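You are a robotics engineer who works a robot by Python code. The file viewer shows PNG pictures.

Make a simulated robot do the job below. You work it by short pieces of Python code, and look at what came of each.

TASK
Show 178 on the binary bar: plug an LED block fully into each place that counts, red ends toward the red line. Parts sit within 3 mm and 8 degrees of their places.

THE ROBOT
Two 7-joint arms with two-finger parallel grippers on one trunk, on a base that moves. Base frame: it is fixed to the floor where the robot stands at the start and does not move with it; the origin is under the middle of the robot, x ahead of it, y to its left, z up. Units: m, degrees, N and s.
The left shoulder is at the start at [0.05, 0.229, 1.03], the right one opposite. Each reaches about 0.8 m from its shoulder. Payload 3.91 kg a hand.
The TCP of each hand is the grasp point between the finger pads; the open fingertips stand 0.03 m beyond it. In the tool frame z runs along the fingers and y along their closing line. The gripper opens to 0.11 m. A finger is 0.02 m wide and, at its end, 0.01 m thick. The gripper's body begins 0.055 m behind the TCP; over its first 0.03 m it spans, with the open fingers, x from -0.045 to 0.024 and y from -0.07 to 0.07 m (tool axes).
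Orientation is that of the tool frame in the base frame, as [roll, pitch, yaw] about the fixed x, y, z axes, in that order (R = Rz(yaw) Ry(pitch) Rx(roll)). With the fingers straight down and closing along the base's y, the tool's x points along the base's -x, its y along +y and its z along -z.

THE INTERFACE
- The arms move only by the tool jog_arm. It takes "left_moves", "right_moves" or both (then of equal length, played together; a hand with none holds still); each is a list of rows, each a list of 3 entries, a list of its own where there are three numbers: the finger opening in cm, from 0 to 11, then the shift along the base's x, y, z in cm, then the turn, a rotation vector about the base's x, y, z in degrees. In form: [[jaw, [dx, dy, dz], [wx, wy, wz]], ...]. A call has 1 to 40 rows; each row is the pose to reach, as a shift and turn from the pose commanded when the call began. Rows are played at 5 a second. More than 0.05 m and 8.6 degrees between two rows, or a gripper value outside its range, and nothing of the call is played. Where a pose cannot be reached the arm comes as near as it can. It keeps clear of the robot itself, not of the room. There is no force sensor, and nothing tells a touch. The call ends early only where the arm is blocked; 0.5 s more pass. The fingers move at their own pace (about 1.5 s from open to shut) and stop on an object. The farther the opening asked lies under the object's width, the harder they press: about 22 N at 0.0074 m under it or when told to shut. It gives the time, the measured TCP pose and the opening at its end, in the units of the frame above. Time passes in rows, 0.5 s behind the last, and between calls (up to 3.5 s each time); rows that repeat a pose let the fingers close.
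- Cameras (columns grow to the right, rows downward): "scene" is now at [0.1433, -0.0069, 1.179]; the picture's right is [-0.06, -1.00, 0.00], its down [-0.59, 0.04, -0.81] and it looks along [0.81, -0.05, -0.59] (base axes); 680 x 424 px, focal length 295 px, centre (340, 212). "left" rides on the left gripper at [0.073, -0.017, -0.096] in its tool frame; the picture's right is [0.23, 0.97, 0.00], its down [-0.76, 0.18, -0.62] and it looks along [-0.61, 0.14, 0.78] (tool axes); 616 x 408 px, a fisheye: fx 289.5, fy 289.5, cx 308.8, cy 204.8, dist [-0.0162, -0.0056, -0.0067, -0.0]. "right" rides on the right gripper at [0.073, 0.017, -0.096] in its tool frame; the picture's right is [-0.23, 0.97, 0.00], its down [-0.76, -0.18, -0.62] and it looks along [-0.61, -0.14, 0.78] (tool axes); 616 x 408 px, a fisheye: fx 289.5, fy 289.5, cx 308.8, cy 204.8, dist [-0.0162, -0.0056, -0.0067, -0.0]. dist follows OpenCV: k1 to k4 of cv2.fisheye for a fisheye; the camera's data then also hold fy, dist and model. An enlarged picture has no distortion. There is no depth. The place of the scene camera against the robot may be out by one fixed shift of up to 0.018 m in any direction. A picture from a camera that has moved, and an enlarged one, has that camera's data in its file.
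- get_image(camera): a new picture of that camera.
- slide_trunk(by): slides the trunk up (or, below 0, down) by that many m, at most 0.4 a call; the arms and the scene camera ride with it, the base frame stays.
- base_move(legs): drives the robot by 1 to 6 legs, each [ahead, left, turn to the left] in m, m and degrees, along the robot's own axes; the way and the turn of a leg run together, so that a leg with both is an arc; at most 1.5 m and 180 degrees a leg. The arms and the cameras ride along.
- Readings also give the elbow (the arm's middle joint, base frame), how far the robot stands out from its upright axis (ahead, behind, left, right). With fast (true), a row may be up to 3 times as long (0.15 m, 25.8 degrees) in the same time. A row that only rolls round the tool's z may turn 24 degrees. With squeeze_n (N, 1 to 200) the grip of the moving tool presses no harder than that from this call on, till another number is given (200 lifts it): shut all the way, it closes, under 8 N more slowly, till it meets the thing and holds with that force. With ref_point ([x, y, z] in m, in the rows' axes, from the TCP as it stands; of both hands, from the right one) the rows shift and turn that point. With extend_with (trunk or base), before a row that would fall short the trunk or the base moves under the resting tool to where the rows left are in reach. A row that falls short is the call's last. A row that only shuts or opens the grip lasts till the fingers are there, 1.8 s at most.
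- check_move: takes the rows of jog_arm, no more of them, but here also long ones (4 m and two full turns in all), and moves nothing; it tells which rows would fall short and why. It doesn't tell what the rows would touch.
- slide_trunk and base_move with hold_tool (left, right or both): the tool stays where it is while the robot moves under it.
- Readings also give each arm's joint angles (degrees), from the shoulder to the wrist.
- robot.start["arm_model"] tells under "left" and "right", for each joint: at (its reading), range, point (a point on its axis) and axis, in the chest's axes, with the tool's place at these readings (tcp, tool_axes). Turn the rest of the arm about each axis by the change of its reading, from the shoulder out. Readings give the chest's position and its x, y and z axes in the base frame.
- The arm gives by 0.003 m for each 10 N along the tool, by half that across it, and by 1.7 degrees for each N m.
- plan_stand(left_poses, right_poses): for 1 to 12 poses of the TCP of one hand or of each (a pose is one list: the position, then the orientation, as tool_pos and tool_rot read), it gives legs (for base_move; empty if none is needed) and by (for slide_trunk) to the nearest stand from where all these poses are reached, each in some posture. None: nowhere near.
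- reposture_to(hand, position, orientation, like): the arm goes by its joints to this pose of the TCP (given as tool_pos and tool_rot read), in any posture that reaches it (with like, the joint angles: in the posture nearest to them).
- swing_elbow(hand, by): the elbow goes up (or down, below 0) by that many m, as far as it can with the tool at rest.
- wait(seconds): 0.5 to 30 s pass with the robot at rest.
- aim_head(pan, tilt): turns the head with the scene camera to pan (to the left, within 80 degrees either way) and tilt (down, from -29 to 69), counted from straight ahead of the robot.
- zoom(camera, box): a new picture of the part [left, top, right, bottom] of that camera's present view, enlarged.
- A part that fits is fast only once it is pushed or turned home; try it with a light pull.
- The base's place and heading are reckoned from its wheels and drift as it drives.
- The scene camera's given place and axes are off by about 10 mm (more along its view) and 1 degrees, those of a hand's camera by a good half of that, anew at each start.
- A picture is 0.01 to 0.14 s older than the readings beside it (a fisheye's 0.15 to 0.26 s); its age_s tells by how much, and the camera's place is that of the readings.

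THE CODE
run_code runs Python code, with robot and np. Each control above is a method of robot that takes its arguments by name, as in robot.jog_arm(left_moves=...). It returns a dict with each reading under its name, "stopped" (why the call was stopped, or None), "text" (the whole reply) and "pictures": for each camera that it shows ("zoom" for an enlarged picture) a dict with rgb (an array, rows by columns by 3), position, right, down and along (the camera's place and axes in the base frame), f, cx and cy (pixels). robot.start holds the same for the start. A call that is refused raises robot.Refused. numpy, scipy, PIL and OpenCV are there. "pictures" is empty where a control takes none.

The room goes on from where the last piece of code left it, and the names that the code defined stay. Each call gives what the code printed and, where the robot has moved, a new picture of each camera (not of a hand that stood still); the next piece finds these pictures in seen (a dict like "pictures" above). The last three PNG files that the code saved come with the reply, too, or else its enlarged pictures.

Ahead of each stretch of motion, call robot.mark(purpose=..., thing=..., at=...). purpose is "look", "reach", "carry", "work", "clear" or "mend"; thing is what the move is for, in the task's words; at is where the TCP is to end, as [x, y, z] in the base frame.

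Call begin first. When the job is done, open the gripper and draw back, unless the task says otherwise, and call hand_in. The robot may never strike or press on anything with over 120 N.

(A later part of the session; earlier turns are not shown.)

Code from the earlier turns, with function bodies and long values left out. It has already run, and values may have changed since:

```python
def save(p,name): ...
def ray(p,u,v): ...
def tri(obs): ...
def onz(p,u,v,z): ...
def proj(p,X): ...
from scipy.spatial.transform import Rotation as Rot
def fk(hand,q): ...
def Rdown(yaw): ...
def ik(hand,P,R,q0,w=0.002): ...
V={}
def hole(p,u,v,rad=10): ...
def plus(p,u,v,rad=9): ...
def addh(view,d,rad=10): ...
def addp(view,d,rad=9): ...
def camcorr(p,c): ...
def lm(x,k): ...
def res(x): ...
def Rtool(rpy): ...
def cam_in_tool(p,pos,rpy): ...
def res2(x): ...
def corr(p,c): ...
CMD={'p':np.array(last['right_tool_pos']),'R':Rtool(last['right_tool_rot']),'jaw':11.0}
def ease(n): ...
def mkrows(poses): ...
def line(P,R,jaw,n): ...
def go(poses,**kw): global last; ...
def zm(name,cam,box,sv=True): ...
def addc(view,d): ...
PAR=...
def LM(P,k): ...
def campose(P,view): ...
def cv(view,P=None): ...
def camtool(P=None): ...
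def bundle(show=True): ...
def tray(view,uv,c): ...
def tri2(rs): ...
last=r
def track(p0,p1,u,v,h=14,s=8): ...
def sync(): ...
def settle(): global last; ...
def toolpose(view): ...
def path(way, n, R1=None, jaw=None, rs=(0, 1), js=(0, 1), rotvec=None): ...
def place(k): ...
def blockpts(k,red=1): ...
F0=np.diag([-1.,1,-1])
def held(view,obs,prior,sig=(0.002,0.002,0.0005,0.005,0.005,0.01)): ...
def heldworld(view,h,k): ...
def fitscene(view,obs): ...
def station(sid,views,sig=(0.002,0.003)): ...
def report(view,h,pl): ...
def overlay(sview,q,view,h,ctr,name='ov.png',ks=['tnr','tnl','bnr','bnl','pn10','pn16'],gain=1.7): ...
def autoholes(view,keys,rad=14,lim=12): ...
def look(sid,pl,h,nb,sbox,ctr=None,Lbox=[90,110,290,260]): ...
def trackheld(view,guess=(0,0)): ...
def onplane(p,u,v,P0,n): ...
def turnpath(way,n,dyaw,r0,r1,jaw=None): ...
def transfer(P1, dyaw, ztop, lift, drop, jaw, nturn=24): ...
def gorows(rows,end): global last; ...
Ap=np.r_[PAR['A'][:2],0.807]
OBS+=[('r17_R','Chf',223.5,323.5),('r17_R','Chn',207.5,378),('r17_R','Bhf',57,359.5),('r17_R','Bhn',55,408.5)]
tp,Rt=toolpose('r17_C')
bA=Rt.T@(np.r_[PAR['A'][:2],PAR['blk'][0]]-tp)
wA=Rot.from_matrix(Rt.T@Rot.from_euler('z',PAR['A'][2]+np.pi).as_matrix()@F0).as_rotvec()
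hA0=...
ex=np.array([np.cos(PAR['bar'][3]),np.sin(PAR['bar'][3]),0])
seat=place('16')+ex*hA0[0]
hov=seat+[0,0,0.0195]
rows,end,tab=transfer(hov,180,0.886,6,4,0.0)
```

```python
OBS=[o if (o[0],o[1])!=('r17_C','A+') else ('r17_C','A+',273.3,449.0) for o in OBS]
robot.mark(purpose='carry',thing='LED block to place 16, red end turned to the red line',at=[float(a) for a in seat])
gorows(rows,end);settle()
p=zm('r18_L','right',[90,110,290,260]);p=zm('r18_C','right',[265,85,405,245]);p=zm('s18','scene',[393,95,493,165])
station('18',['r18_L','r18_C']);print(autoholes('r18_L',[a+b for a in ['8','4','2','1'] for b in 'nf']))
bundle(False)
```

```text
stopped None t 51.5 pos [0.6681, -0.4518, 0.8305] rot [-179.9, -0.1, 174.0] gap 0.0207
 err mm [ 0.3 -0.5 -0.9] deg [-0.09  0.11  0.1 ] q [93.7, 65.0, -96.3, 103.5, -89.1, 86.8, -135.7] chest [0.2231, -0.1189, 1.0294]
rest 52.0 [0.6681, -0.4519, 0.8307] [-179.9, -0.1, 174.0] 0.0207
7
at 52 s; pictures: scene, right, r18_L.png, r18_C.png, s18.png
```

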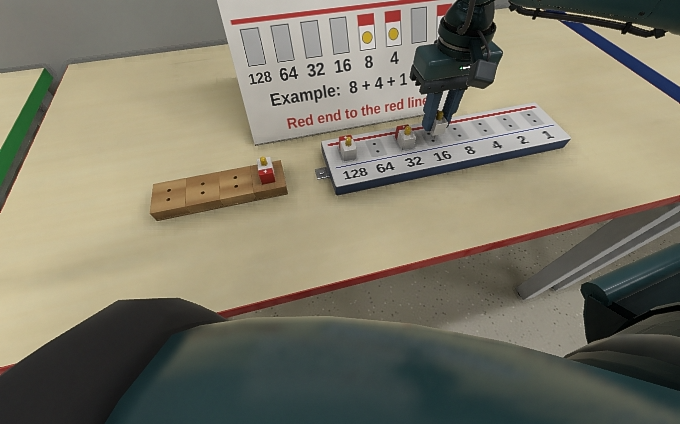

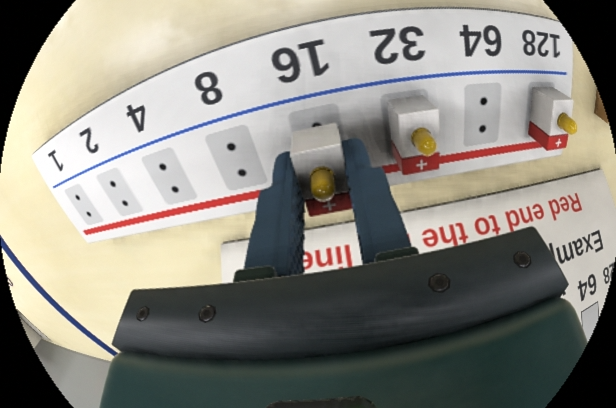

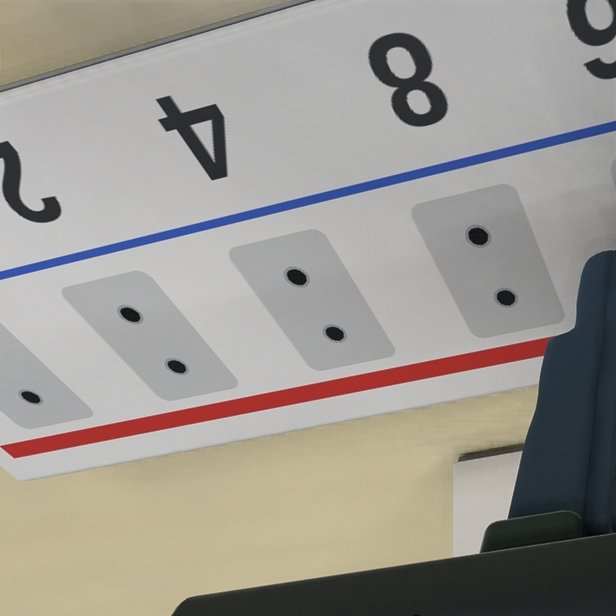

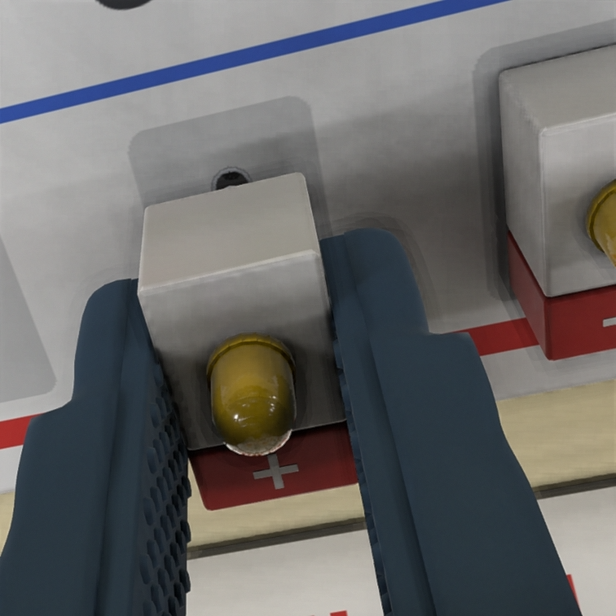

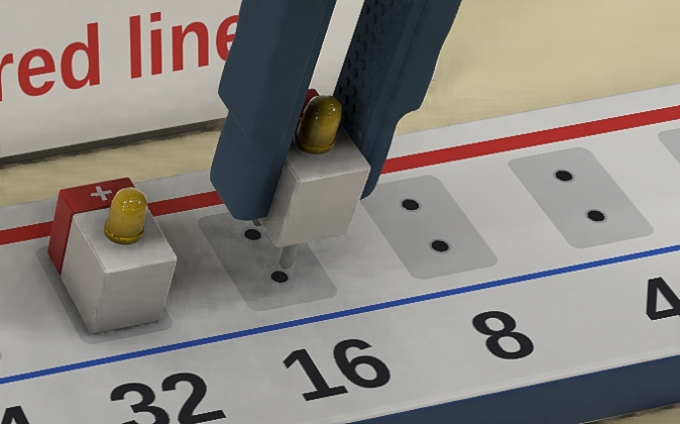

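```python
print({k:track(V['r13_C'],V['r18_C'],*uv,h=12).round(1) for k,uv in {'bnr':(147,208),'bnl':(303,172),'tFr':(205,509),'+':(276,470)}.items()},plus(V['r18_C'],276,472,24))
hA=held('r18_C',{'tnr':(137.5,289),'tnl':(320.5,248),'bnr':(145.5,208),'bnl':(303.5,171.5),'tFr':(205,511),'+':(276,472)},np.r_[bA,wA[:2],np.radians(0.36)])
e=report('r18_C',hA,'16')
ob=[(LM(PAR,k),np.array(hole(V['s18'],*uv,rad=11))) for k,uv in {'16n':(279,277),'8n':(440,246),'8f':(410,204),'4n':(596,216),'4f':(564,175)}.items()]
q,cs=fitscene('s18',ob);overlay('s18',q,'r18_C',hA,(300,220),ks=['tnr','tnl','bnr','bnl','pn10','pn16','pf16'])
```

```text
{'bnr': array([164.9, 201.9], dtype=float32), 'bnl': array([302.2, 171.1], dtype=float32), 'tFr': array([204.9, 511.2], dtype=float32), '+': array([276.3, 471.5], dtype=float32)} (np.float64(275.63332124323415), np.float64(472.50513364209587))
r18_C held [-0.27  0.04 11.59] [ 0.23 -0.26  0.23] res [ 0.3  0.8 -0.2  2.1  0.2 -1.3 -0.2 -0.5  0.4  0.9 -0.2 -1.1  0.   0.
 -0.7  0.3 -1.2 -0.2]
r18_C root-hole [-0.8   0.46 21.41] [-0.81  0.38 21.44] tip-hole [-0.78  0.39  5.41] [-0.79  0.31  5.44] tool [ 0.6675 -0.4509  0.8318] [-179.99   -0.16  173.94]
scene fit [-0.001  -0.0059  0.0088 -0.025   0.0097  0.0097] res [ 0.1  0.2 -0.1  0.1  0.2 -0.5 -0.1  0.5 -0.1 -0.3]
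at 52 s; pictures: ov.png
```

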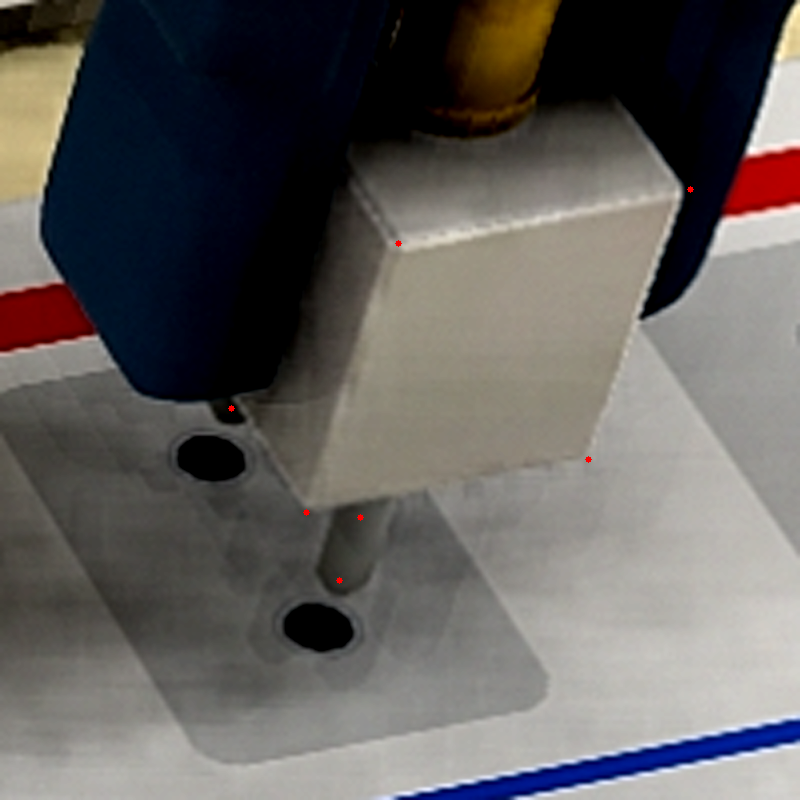

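```python
robot.mark(purpose='work',thing='plug the LED block into place 16',at=[0.6683,-0.4514,0.8115])
p0=CMD['p'].copy();R=CMD['R'];c=np.array([0.0005,-0.0002,0])
go([(0,p0+c+[0,0,-d],R) for d in [0.002,0.0045,0.007,0.010]]);settle()
e=look('19','16',hA,['8','4','2','1'],[393,95,493,165])
print(track(V['r18_C'],V['r19_C'],276,472,h=16),track(V['r18_C'],V['r19_C'],303,172))
```

```text
stopped None t 53.3 pos [0.6693, -0.4508, 0.8223] rot [-179.8, -0.1, 174.0] gap 0.0207
 err mm [1.  0.7 0.9] deg [-0.19  0.12  0.1 ] q [92.5, 64.7, -96.7, 103.2, -90.0, 85.6, -135.7] chest [0.2231, -0.119, 1.0294]
rest 53.8 [0.6693, -0.4509, 0.8223] [-179.9, -0.1, 174.0] 0.0207
holes 6
r19_C root-hole [ 0.15  0.44 11.13] [ 0.14  0.35 11.17] tip-hole [ 0.17  0.36 -4.87] [ 0.16  0.27 -4.83] tool [ 0.6685 -0.4509  0.8215] [-179.94   -0.14  173.91]
[275.9425 472.0067] [302.961  172.3952]
at 54 s; pictures: scene, right, r19_C.png, s19.png
```

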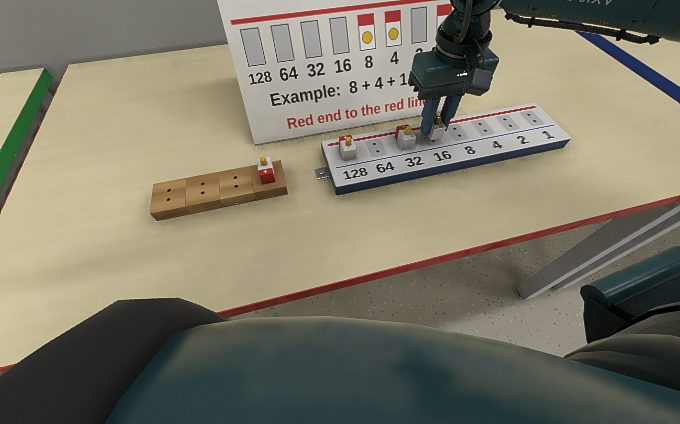

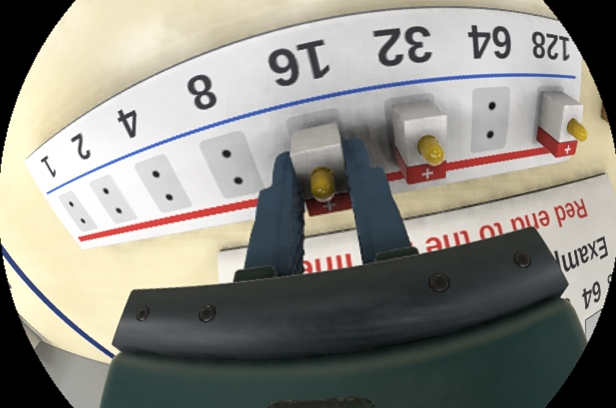

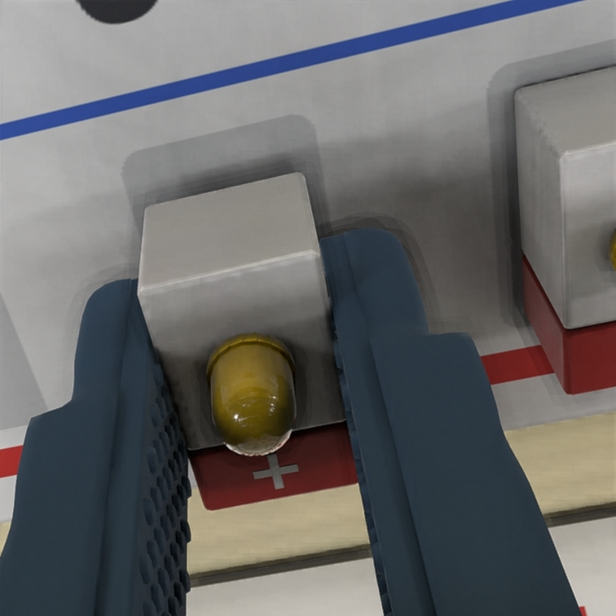

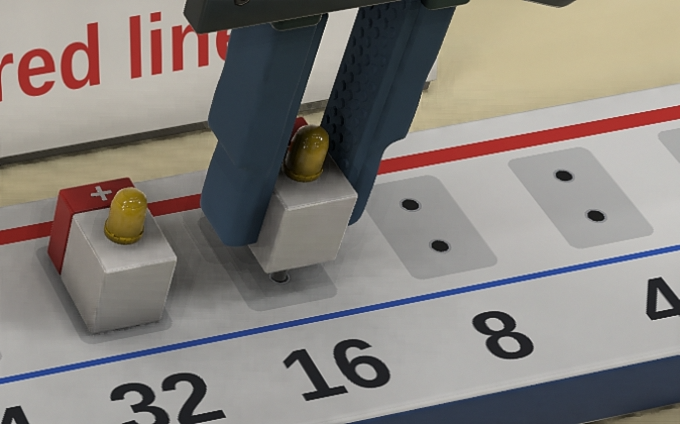

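```python
p0=CMD['p'].copy();R=CMD['R'];c=np.array([-0.0002,-0.0002,0])
go([(0,p0+c+[0,0,-d],R) for d in [0.003,0.007,0.0102,0.0126,0.0146,0.0162]])
e=look('20','16',hA,['8','4','2','1'],[393,95,493,165])
robot.mark(purpose='work',thing='light pull on the LED block in place 16',at=[0.6681,-0.4517,0.8134])
p0=CMD['p'].copy()
go([(0,p0+[0,0,d],R) for d in [0.004,0.007,0.0082]]);settle()
e=look('21','16',hA,['8','4','2','1'],[393,95,493,165])
print(track(V['r18_C'],V['r21_C'],276,472,h=16),track(V['r20_C'],V['r21_C'],303,172))
```

```text
stopped None t 55.0 pos [0.6672, -0.4512, 0.8114] rot [180.0, 0.0, 174.0] gap 0.0207
 err mm [-0.9  0.5  6.2] deg [ 0.  -0.   0.1] q [91.1, 64.8, -97.0, 103.1, -90.8, 84.0, -135.8] chest [0.2221, -0.1193, 1.0317]
holes 6
r20_C root-hole [-0.15  0.24  0.71] [-0.16  0.14  0.81] tip-hole [ -0.07   0.18 -15.29] [ -0.08   0.09 -15.19] tool [ 0.6681 -0.4513  0.8111] [179.93   0.03 173.89]
stopped None t 55.9 pos [0.6672, -0.4512, 0.8114] rot [179.9, 0.1, 174.0] gap 0.0207
 err mm [-0.9  0.5 -2. ] deg [ 0.09 -0.11  0.1 ] q [91.2, 65.0, -96.9, 103.4, -90.9, 84.1, -135.7] chest [0.2236, -0.1203, 1.0298]
rest 56.4 [0.6672, -0.4513, 0.8114] [179.9, 0.1, 174.0] 0.0207
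holes 6
r21_C root-hole [-0.16  0.22  0.74] [-0.17  0.13  0.85] tip-hole [ -0.08   0.18 -15.26] [ -0.09   0.1  -15.15] tool [ 0.668  -0.4513  0.8111] [179.85   0.07 173.92]
[275.8311 472.013 ] [303.3199 172.2949]
at 56 s; pictures: scene, right, s20.png, r21_C.png, s21.png
```

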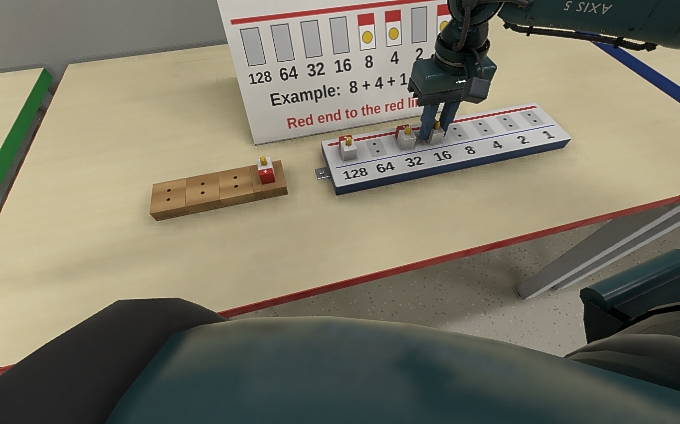

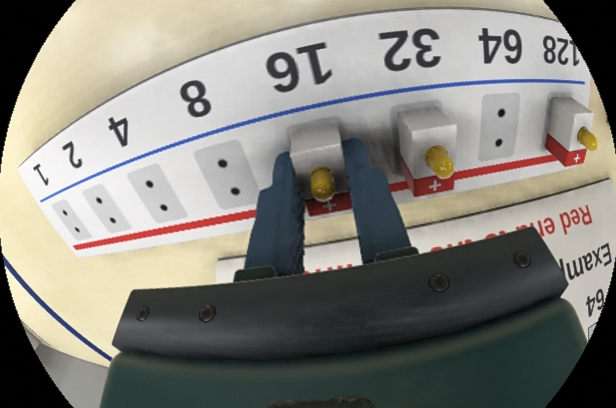

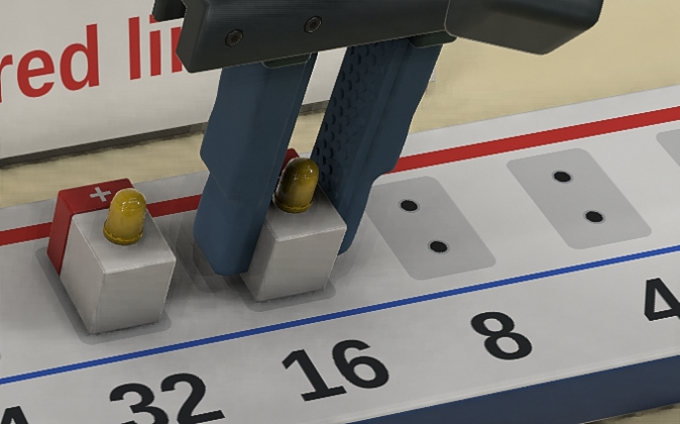

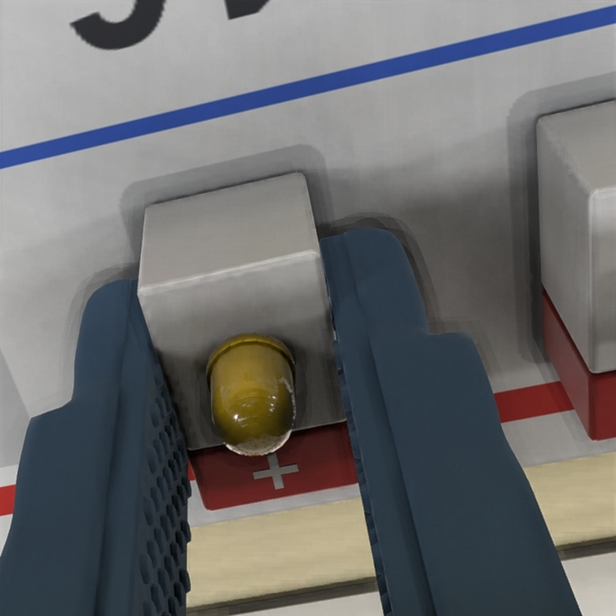

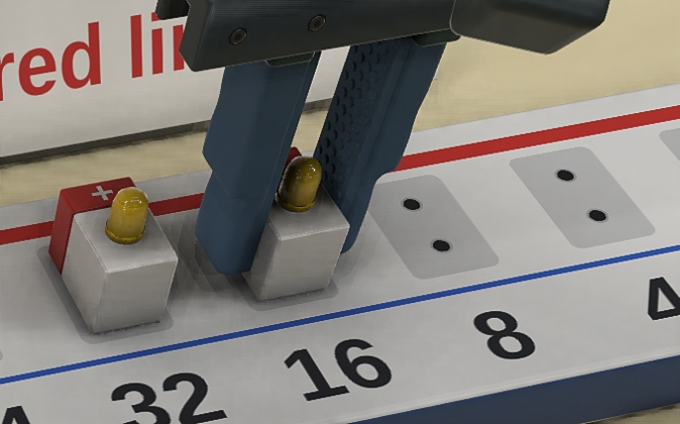

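```python
Dp=np.r_[PAR['D'][:2],0.807]
rows,end,tab=transfer(Dp,-180,0.875,4,5,4.4)
c=robot.check_move(right_moves=rows)['text'];print(c);assert 'every row' in c
robot.mark(purpose='clear',thing='LED block in place 16',at=[0.6681,-0.4517,0.86])
go([(4.4,CMD['p'].copy(),CMD['R'])])
robot.mark(purpose='reach',thing='LED block (last in the rack), hand turned half round',at=[float(a) for a in Dp])
gorows(rows,end);settle()
p=zm('r22_C','right',[265,105,405,245]);p=zm('r22_L','right',[100,110,290,260])
```

```text
every row is in reach
stopped None t 57.2 pos [0.6671, -0.4528, 0.8126] rot [179.8, 0.1, 174.0] gap 0.044
 err mm [-1.  -1.1 -0.8] deg [ 0.19 -0.12  0.1 ] q [91.4, 65.3, -96.7, 103.7, -90.7, 84.4, -135.7] chest [0.2234, -0.1194, 1.0315]
stopped None t 63.7 pos [0.6868, -0.1562, 0.8078] rot [179.6, 0.3, -5.6] gap 0.044
 err mm [-1.1 -0.3  0.8] deg [-0.37  0.34  0.5 ] q [95.0, 18.2, -102.0, 90.0, -85.0, 80.1, 76.4] chest [0.2223, -0.1178, 1.0267]
rest 64.2 [0.6868, -0.156, 0.8082] [179.8, 0.3, -5.7] 0.044
at 64 s; pictures: scene, right, r22_C.png, r22_L.png
```

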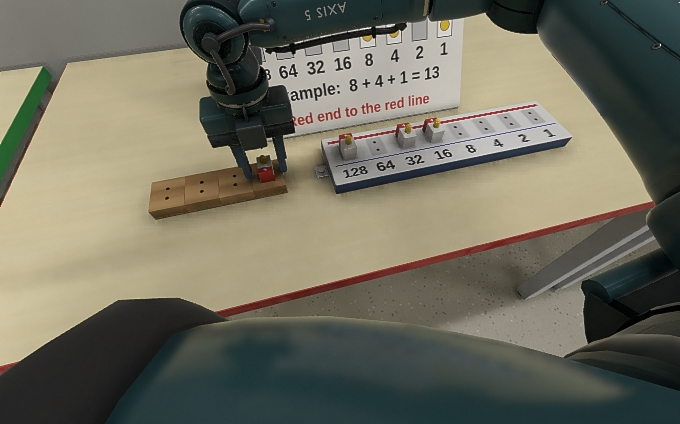

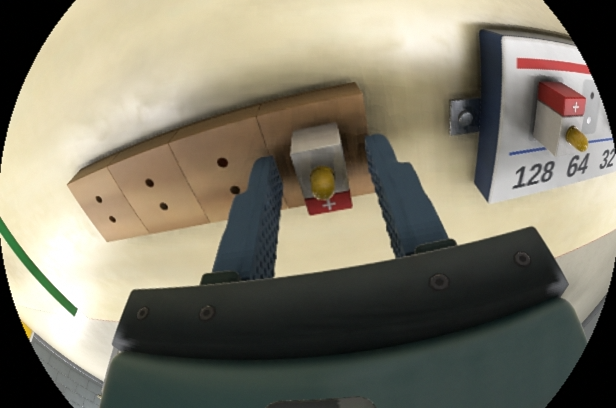

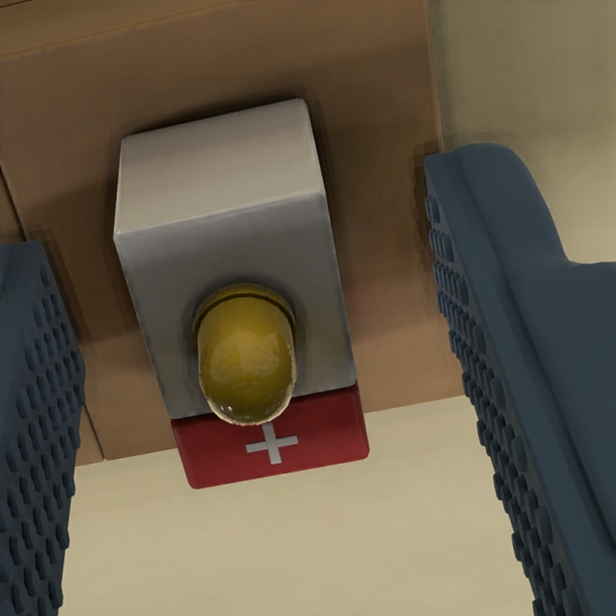

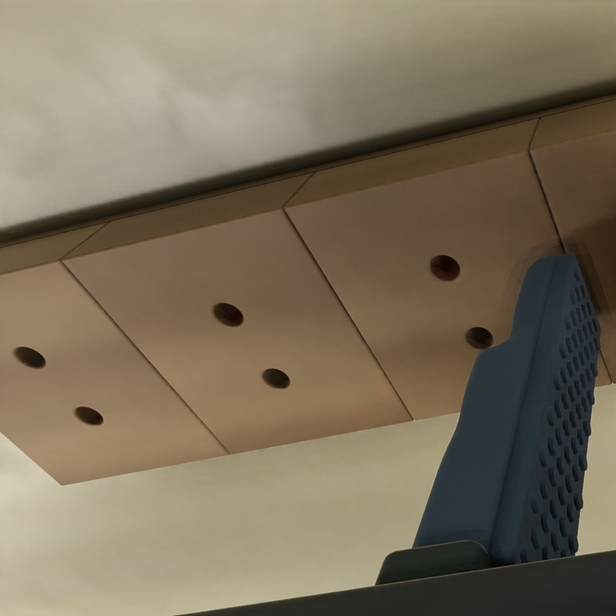

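```python
station('22',['r22_C','r22_L'],sig=(0.0008,0.003))
OBS+=[('r22_C','D+',272,443.5),('r22_L','Chf',445,268),('r22_L','Bhf',228,314.5),('r22_L','Bhn',276,378.5),('r22_L','Ahf',29.5,357),('r22_L','Ahn',89,416)]
addc('r22_C',{'D.tFl':(113,235),'D.tFr':(325,189),'D.bFl':(121,137),'D.bFr':(305,97),'D.tnl':(190,490),'D.tnr':(371,457)})
bundle(False)
tp,Rt=toolpose('r22_C');bD=Rt.T@(np.r_[PAR['D'][:2],PAR['blk'][0]]-tp);wD=Rot.from_matrix(Rt.T@Rot.from_euler('z',PAR['D'][2]+np.pi).as_matrix()@F0).as_rotvec();print(tp,bD,np.degrees(wD))
assert abs(bD[1])<0.0015 and abs(bD[0])<0.003
ex=np.array([np.cos(PAR['bar'][3]),np.sin(PAR['bar'][3]),0])
seat=place('2')+ex*bD[0];seat[2]=0.8113+(bD[2]-0.012);hov=seat+[0,0,0.019];print(seat)
rows,end,tab=transfer(hov,180,0.886,6,4,0.0)
c=robot.check_move(right_moves=rows)['text'];print(c);assert 'every row' in c
go([(0.0,CMD['p'].copy(),CMD['R'])])
assert 0.019<last['right_finger_gap']<0.023
robot.mark(purpose='carry',thing='LED block to place 2, red end turned to the red line',at=[float(a) for a in seat])
gorows(rows,end);settle()
p=zm('r23_L','right',[150,110,290,230],sv=False);p=zm('r23_R','right',[375,80,515,180]);p=zm('r23_C','right',[265,85,405,245]);p=zm('s23','scene',[460,82,560,152])
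```

```text
[ 0.6887 -0.1561  0.8076] [-0.0006 -0.0001  0.0128] [0.2638 0.2027 0.4251]
[ 0.6517 -0.6066  0.8121]
every row is in reach
stopped None t 65.0 pos [0.6869, -0.1561, 0.8083] rot [179.8, 0.3, -5.7] gap 0.0211
 err mm [-1.  -0.2  1.3] deg [-0.17  0.32  0.4 ] q [95.1, 18.2, -101.9, 90.0, -85.0, 80.1, 76.4] chest [0.2223, -0.1178, 1.0267]
stopped None t 71.7 pos [0.6523, -0.6063, 0.8321] rot [-179.9, 0.0, 173.9] gap 0.0211
 err mm [0.6 0.3 1. ] deg [-0.1   0.01 -0.  ] q [93.9, 78.3, -96.0, 90.5, -89.3, 87.8, -161.9] chest [0.2237, -0.1193, 1.0292]
rest 72.2 [0.6521, -0.6064, 0.8323] [-179.9, 0.0, 173.9] 0.0211
at 72 s; pictures: scene, right, r23_R.png, r23_C.png, s23.png
```

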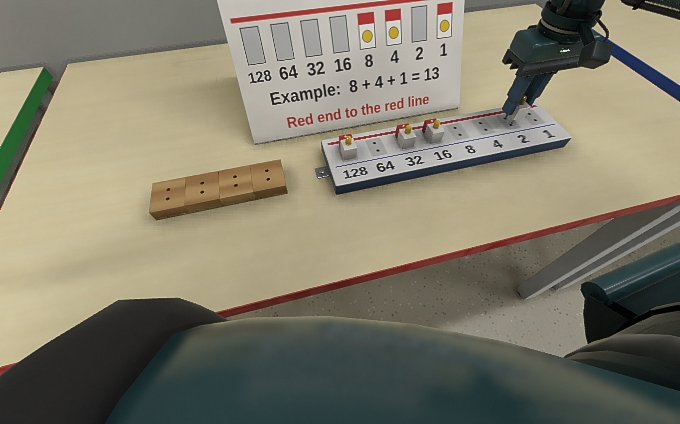

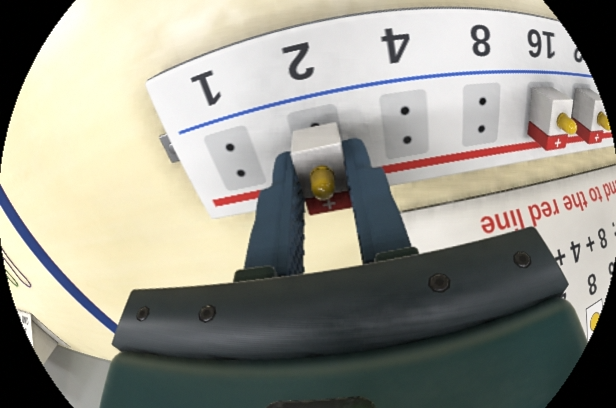

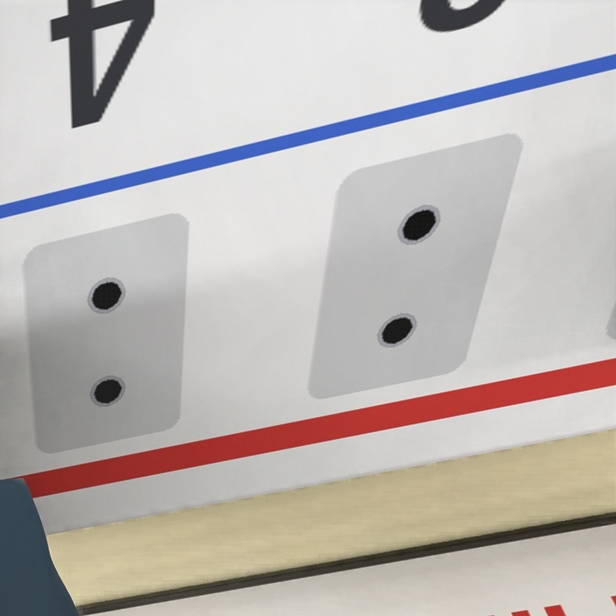

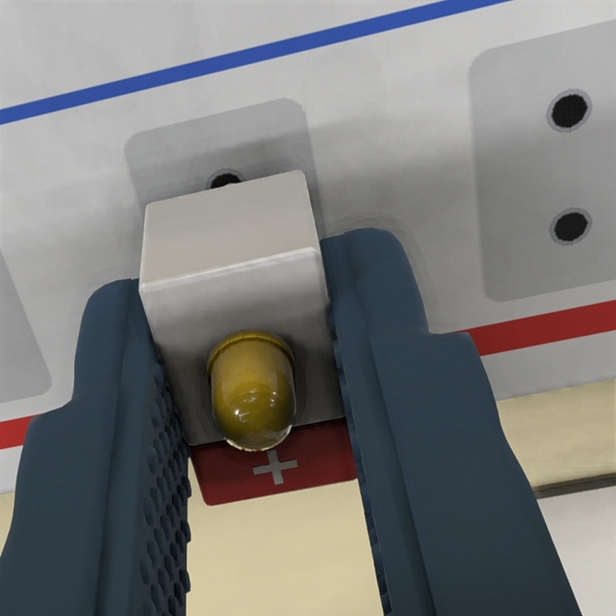

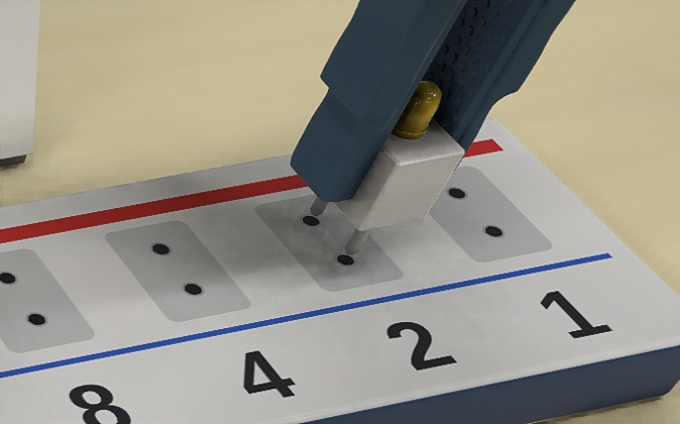

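```python
station('23',['r23_L','r23_R','r23_C']);print(autoholes('r23_L',['1n','1f'],rad=22),autoholes('r23_R',['4n','4f','8n','8f'],rad=24))
bundle(False)
print(plus(V['r23_C'],275,467,24))
hD=held('r23_C',{'tnr':(138.5,285.5),'tnl':(319.5,247),'bnr':(146.5,204),'bnl':(302,168.5),'tFr':(205,506),'+':(275.4,467.3)},np.r_[bD,wD[:2],np.radians(0.36)])
e=report('r23_C',hD,'2')
ob=[(LM(PAR,k),np.array(hole(V['s23'],*uv,rad=11))) for k,uv in {'2n':(346,260),'2f':(311,221),'4n':(193,289),'4f':(161,249),'1n':(494,231),'1f':(457,193),'8n':(37,319)}.items()]
q,cs=fitscene('s23',ob);overlay('s23',q,'r23_C',hD,(375,200),ks=['tnr','tnl','bnr','bnl','pn10','pn16','pf16'],gain=1.4)
```

```text
2 4
(np.float64(275.03440322890646), np.float64(467.8140084017463))
r23_C held [-0.42 -0.02 12.72] [ 0.28 -0.03  0.31] res [ 0.1  0.9  0.2  1.1 -0.3 -0.8  0.3 -0.4  0.2  1.  -0.2 -0.8  0.1  0.
 -0.1  0.1 -0.8 -0.1]
r23_C root-hole [-0.81  1.29 20.31] [-0.83  1.15 20.29] tip-hole [-0.84  1.18  4.31] [-0.85  1.04  4.29] tool [ 0.6513 -0.6054  0.8317] [-179.89   -0.08  173.86]
scene fit [-0.0001 -0.0055  0.0087 -0.024   0.0082  0.0098] res [-0.1  0.3 -0.  -0.4  0.1  0.3  0.2 -0.5 -0.1  0.3 -0.1 -0.3  0.1  0.2]
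at 72 s; pictures: ov.png
```

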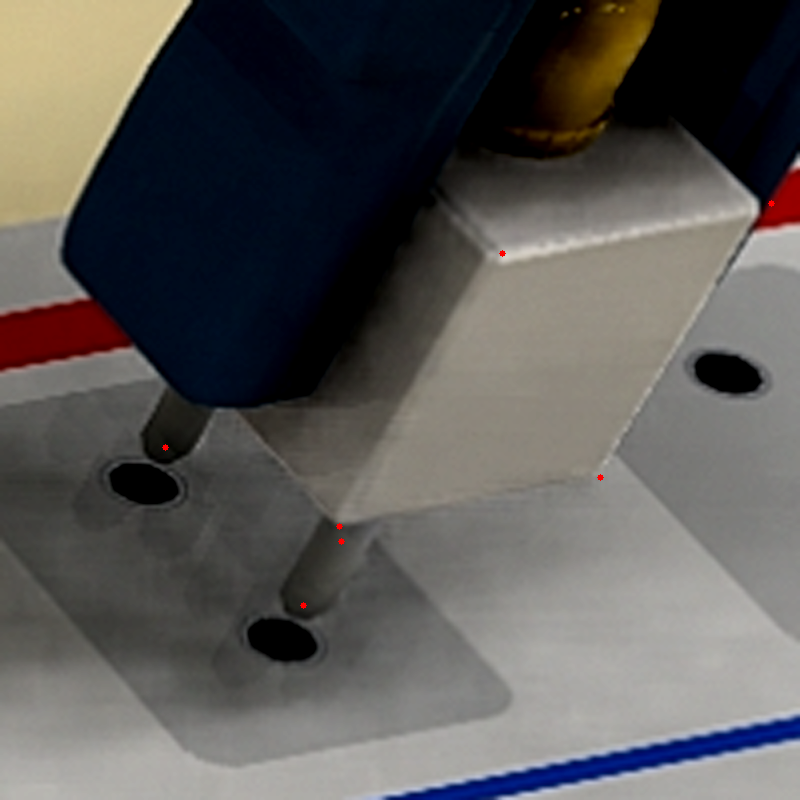

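```python
def look2(sid):
    zm(f'r{sid}_L','right',[150,110,290,230],sv=False);zm(f'r{sid}_R','right',[380,85,525,190],sv=False);zm(f'r{sid}_C','right',[265,85,405,245]);zm(f's{sid}','scene',[460,82,560,152])
    station(sid,[f'r{sid}_L',f'r{sid}_R',f'r{sid}_C'],sig=(0.003,0.006));print('holes',autoholes(f'r{sid}_L',['1n','1f'],rad=23),autoholes(f'r{sid}_R',['4n','4f','8n','8f'],rad=25))
    bundle(False);return report(f'r{sid}_C',hD,'2')
robot.mark(purpose='work',thing='plug the LED block into place 2',at=[0.6521,-0.6073,0.812])
p0=CMD['p'].copy();R=CMD['R'];c=np.array([0.0004,-0.0007,0])
go([(0,p0+c+[0,0,-d],R) for d in [0.0012,0.003,0.0055,0.0085]]);settle()
e=look2('24')
print(track(V['r23_C'],V['r24_C'],275,467,h=16),track(V['r23_C'],V['r24_C'],302,169))
```

```text
stopped None t 73.3 pos [0.6533, -0.6074, 0.8236] rot [180.0, 0.0, 174.0] gap 0.0211
 err mm [ 1.2 -0.1  1. ] deg [ 0.  -0.   0.1] q [92.9, 78.2, -96.4, 90.0, -89.4, 86.5, -162.2] chest [0.2238, -0.1193, 1.0292]
rest 73.8 [0.6532, -0.6074, 0.8238] [180.0, 0.0, 173.9] 0.0211
holes 2 4
r24_C root-hole [-0.33  0.1  11.53] [-0.34 -0.04 11.51] tip-hole [-0.36  0.   -4.46] [-0.37 -0.14 -4.49] tool [ 0.6519 -0.6066  0.8229] [-179.92   -0.1   173.86]
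[275.02  467.015] [302.2956 169.2397]
at 74 s; pictures: scene, right, r24_C.png, s24.png
```

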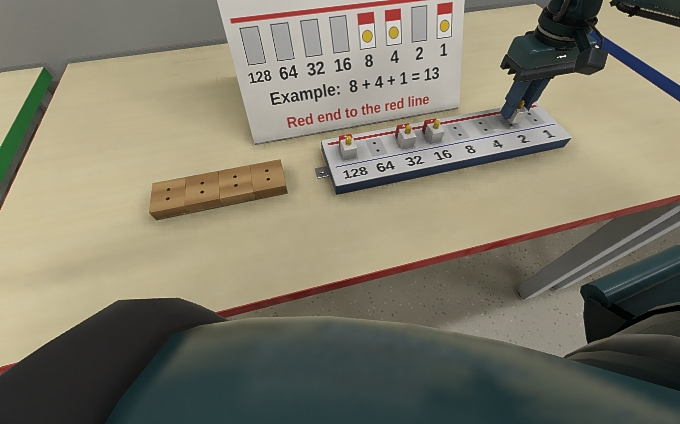

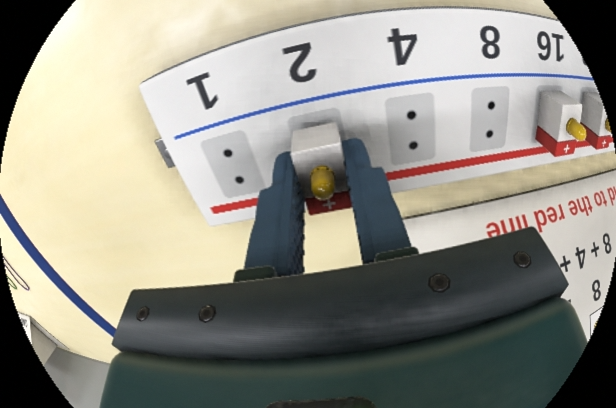

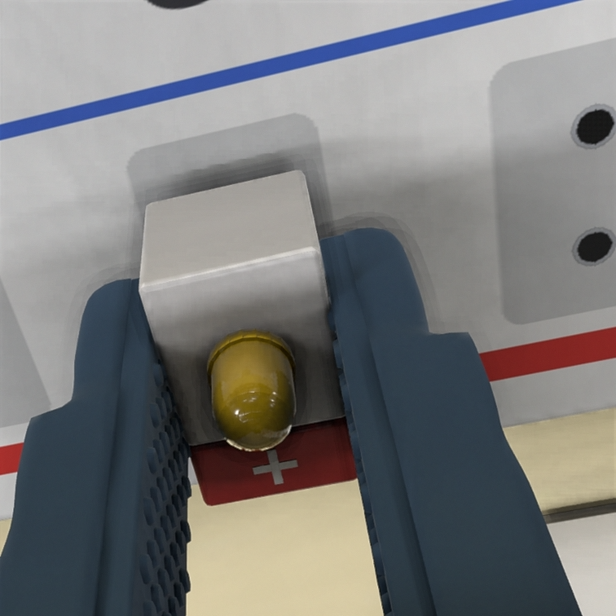

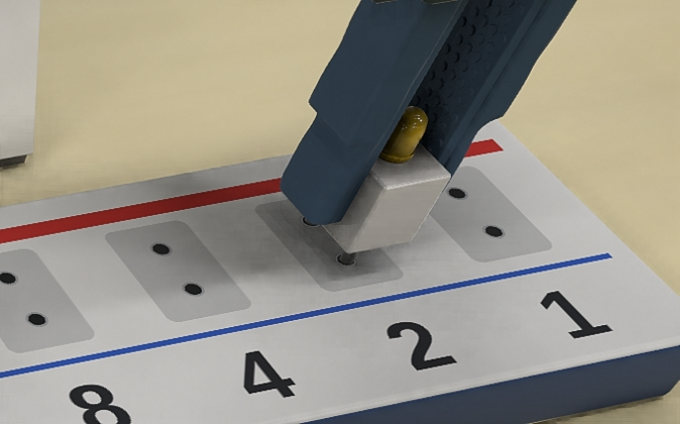

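```python
p0=CMD['p'].copy();R=CMD['R'];c=np.array([0.0,0.0002,0])
go([(0,p0+c+[0,0,-d],R) for d in [0.003,0.007,0.0105,0.013,0.015,0.0166]])
e=look2('25')
robot.mark(purpose='work',thing='light pull on the LED block in place 2',at=[0.6521,-0.6071,0.8142])
p0=CMD['p'].copy()
go([(0,p0+[0,0,d],R) for d in [0.004,0.007,0.0082]]);settle()
e=look2('26')
print(track(V['r23_C'],V['r26_C'],275,467,h=16),track(V['r25_C'],V['r26_C'],302,169))
```

```text
stopped None t 75.1 pos [0.652, -0.6062, 0.8112] rot [180.0, 0.3, 173.9] gap 0.0211
 err mm [-0.1  0.9  5.2] deg [-0.03 -0.3  -0.  ] q [91.4, 78.1, -96.7, 89.9, -89.7, 84.5, -162.3] chest [0.2215, -0.1195, 1.0297]
holes 2 4
r25_C root-hole [-0.33  0.2   0.87] [-0.35  0.04  0.95] tip-hole [ -0.28   0.11 -15.13] [ -0.3   -0.04 -15.05] tool [ 0.6518 -0.6067  0.8122] [179.99   0.21 173.83]
stopped None t 75.8 pos [0.652, -0.6063, 0.8112] rot [180.0, 0.2, 173.9] gap 0.0211
 err mm [-0.1  0.8 -3. ] deg [-0.02 -0.2  -0.  ] q [91.5, 78.2, -96.5, 90.1, -89.7, 84.8, -162.2] chest [0.2231, -0.119, 1.0285]
rest 76.3 [0.652, -0.6063, 0.8112] [180.0, 0.2, 173.9] 0.0211
holes 2 4
r26_C root-hole [-0.34  0.19  0.9 ] [-0.35  0.02  0.94] tip-hole [ -0.31   0.1  -15.1 ] [ -0.33  -0.06 -15.06] tool [ 0.6519 -0.6068  0.8122] [-179.99    0.09  173.82]
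[274.8516 467.0458] [301.9543 169.135 ]
at 76 s; pictures: scene, right, s25.png, r26_C.png, s26.png
```

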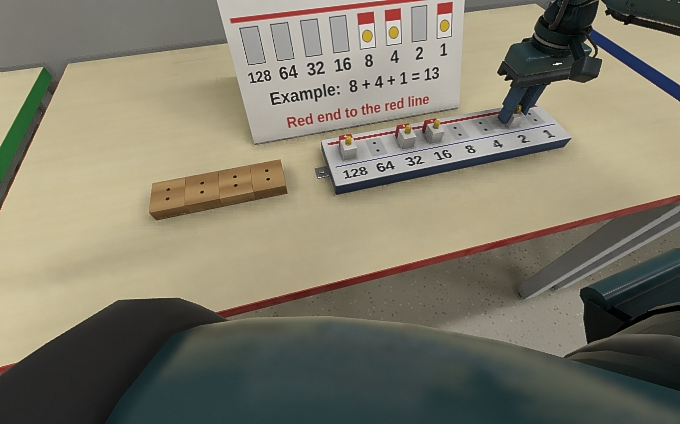

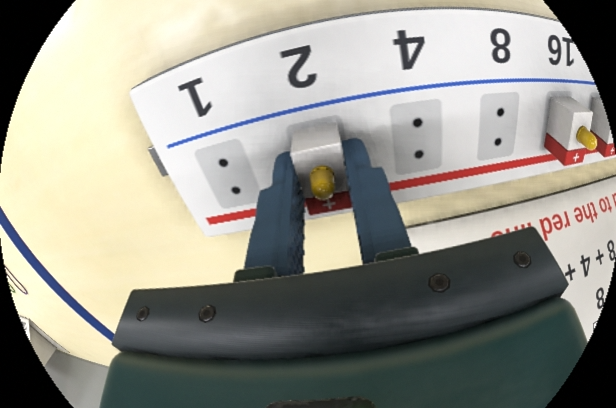

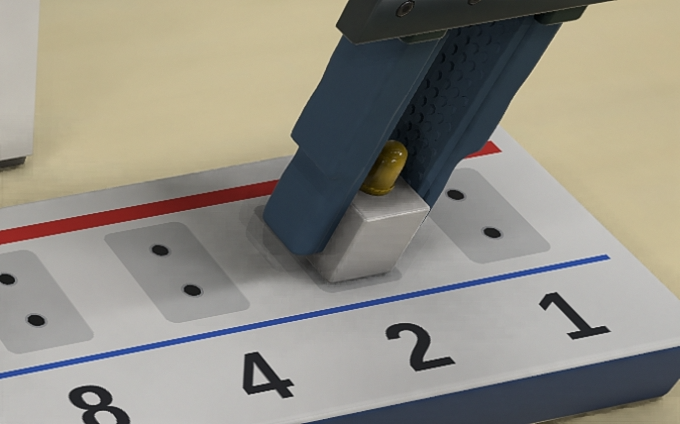

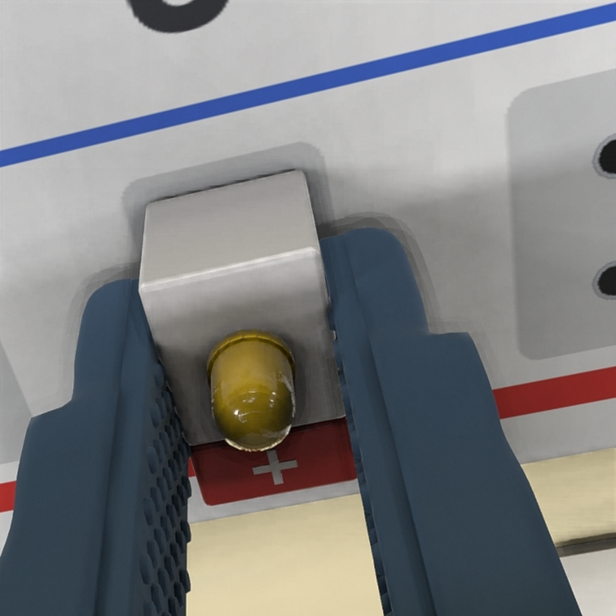

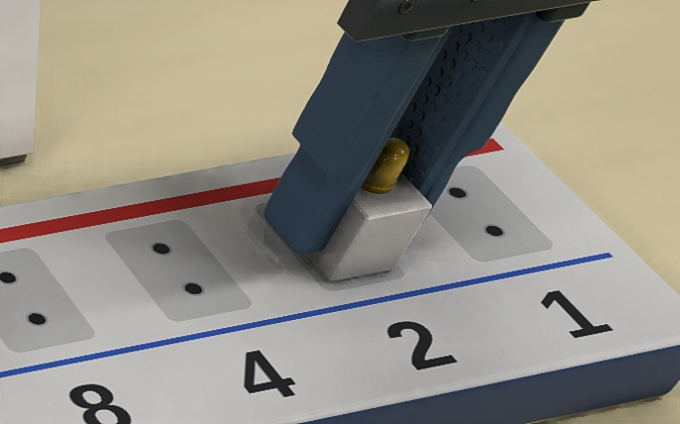

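```python
p0=CMD['p'].copy();endp=p0+[-0.07,0.02,0.14]
robot.mark(purpose='clear',thing='LED block in place 2',at=[float(a) for a in endp])
go([(4.4,p0,CMD['R'])])
go(path([p0+[0,0,0.025],p0+[-0.003,0.001,0.055],endp],8,jaw=11.0,js=(0.15,0.8)));settle()
p=zm('fin_a','scene',[315,105,465,200]);p=zm('fin_b','scene',[440,85,580,175]);p=zm('fin_r','right',[250,110,520,260])
```

```text
stopped None t 77.1 pos [0.6521, -0.607, 0.8142] rot [180.0, 0.2, 173.9] gap 0.0439
 err mm [-0.   0.1  0. ] deg [-0.02 -0.2  -0.  ] q [91.7, 78.2, -96.4, 90.0, -89.7, 85.1, -162.2] chest [0.2229, -0.1188, 1.0288]
stopped None t 79.0 pos [0.5823, -0.5863, 0.9562] rot [179.9, 0.2, 173.9] gap 0.1094
 err mm [0.2 0.8 2. ] deg [ 0.08 -0.21  0.  ] q [104.6, 86.8, -84.4, 104.1, -84.0, 109.2, -155.7] chest [0.2221, -0.1179, 1.0324]
rest 79.5 [0.5827, -0.5865, 0.9558] [179.8, 0.0, 173.9] 0.1094
at 80 s; pictures: scene, right, fin_a.png, fin_b.png, fin_r.png
```

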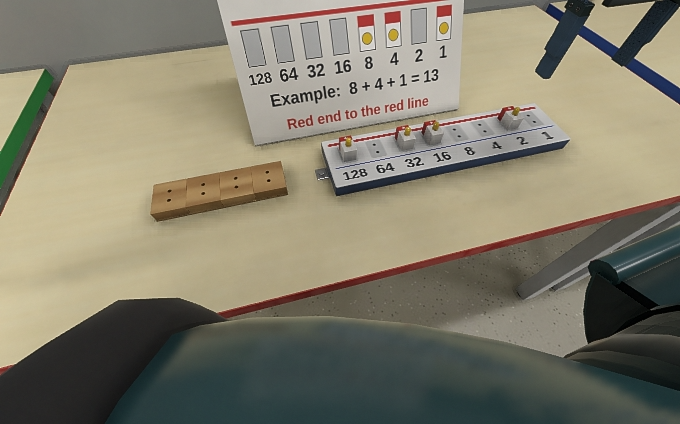

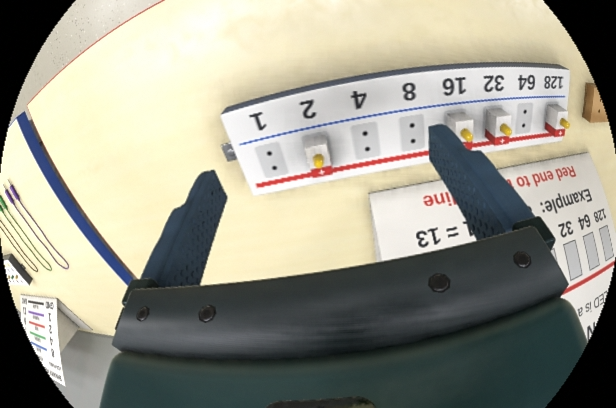

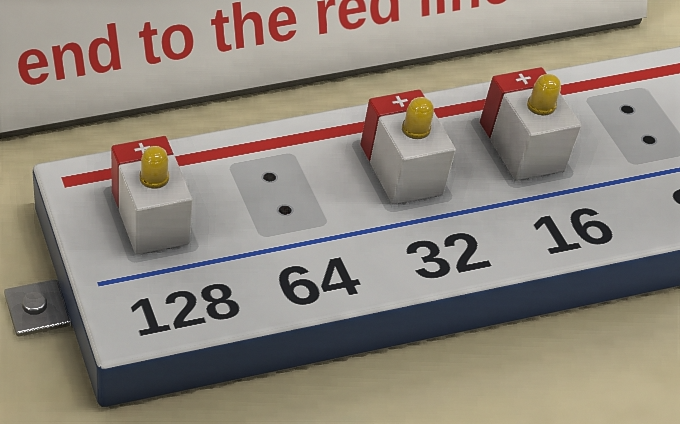

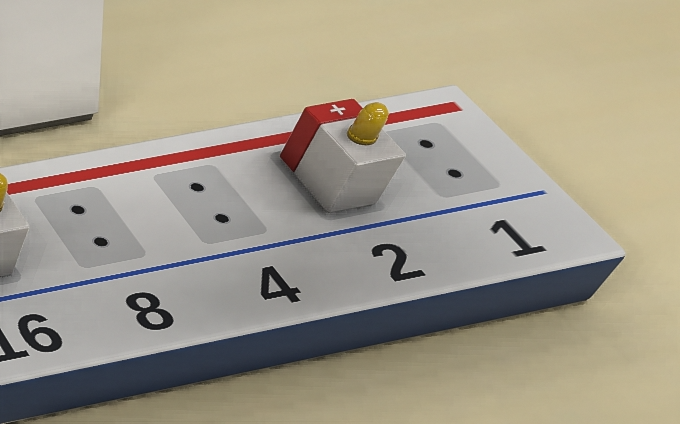

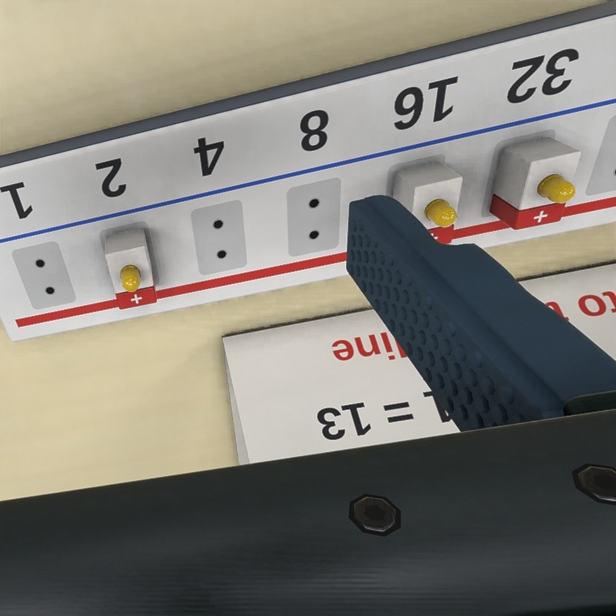

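```python
ex=np.array([np.cos(PAR['bar'][3]),np.sin(PAR['bar'][3]),0]);ey=np.array([-ex[1],ex[0],0]);zt=PAR['bar'][2]+PAR['blk'][3]-PAR['rz'][0]
for view,hs,ps,cn in [('fin_a',{'64n':(285,210),'64f':(269,177),'8n':(649,140),'8f':(627,109)},{'32':(401,101),'16':(523,78)},{'128':[(135,210),(191,200)],'32':[(406,160),(456,150)],'16':[(533,135),(581,126)]}),
                      ('fin_b',{'8n':(100,242),'8f':(78,210),'4n':(222,218),'4f':(197,187),'1n':(455,173),'1f':(427,144)},{'2':(337,109)},{'2':[(356,165),(406,156)]})]:
    q,_=fitscene(view,[(LM(PAR,k),np.array(hole(V[view],*uv,rad=9))) for k,uv in hs.items()])
    for k,uv in ps.items(): print(k,'plus mark off by mm',((onz(q,*uv,zt)-place(k)-ex*PAR['blk'][4])[:2]*1000).round(1))
    for k,(a,b) in cn.items():
        A,B=onz(q,*a,zt),onz(q,*b,zt);print(k,'near edge off by mm',(((A+B)/2-place(k)+ex*PAR['blk'][1]/2)[:2]*1000).round(1),'turn deg',round(np.degrees(np.arctan2((A-B)@ex,(A-B)@ey)),1))
```

```text
scene fit [-0.0015 -0.0066  0.0091 -0.0259  0.011   0.0095] res [ 0.1  0.4  0.  -0.4 -0.1  0.3  0.  -0.3]
32 plus mark off by mm [-0.4 -0.3]
16 plus mark off by mm [-0.   0.1]
128 near edge off by mm [-0.5  0.7] turn deg 0.8
32 near edge off by mm [-1.1  0.1] turn deg -0.7
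16 near edge off by mm [-0.8  0.3] turn deg 0.2
scene fit [-0.0001 -0.0062  0.009  -0.0251  0.0085  0.0094] res [ 0.1  0.4  0.  -0.4  0.1  0.4  0.1 -0.3 -0.2  0.3 -0.  -0.4]
2 plus mark off by mm [-0.   0.2]
2 near edge off by mm [-0.8  1.3] turn deg 0.7
at 80 s; pictures: none, as the robot has not moved
```

Request:
hand_in()

```text
Handed in.
```

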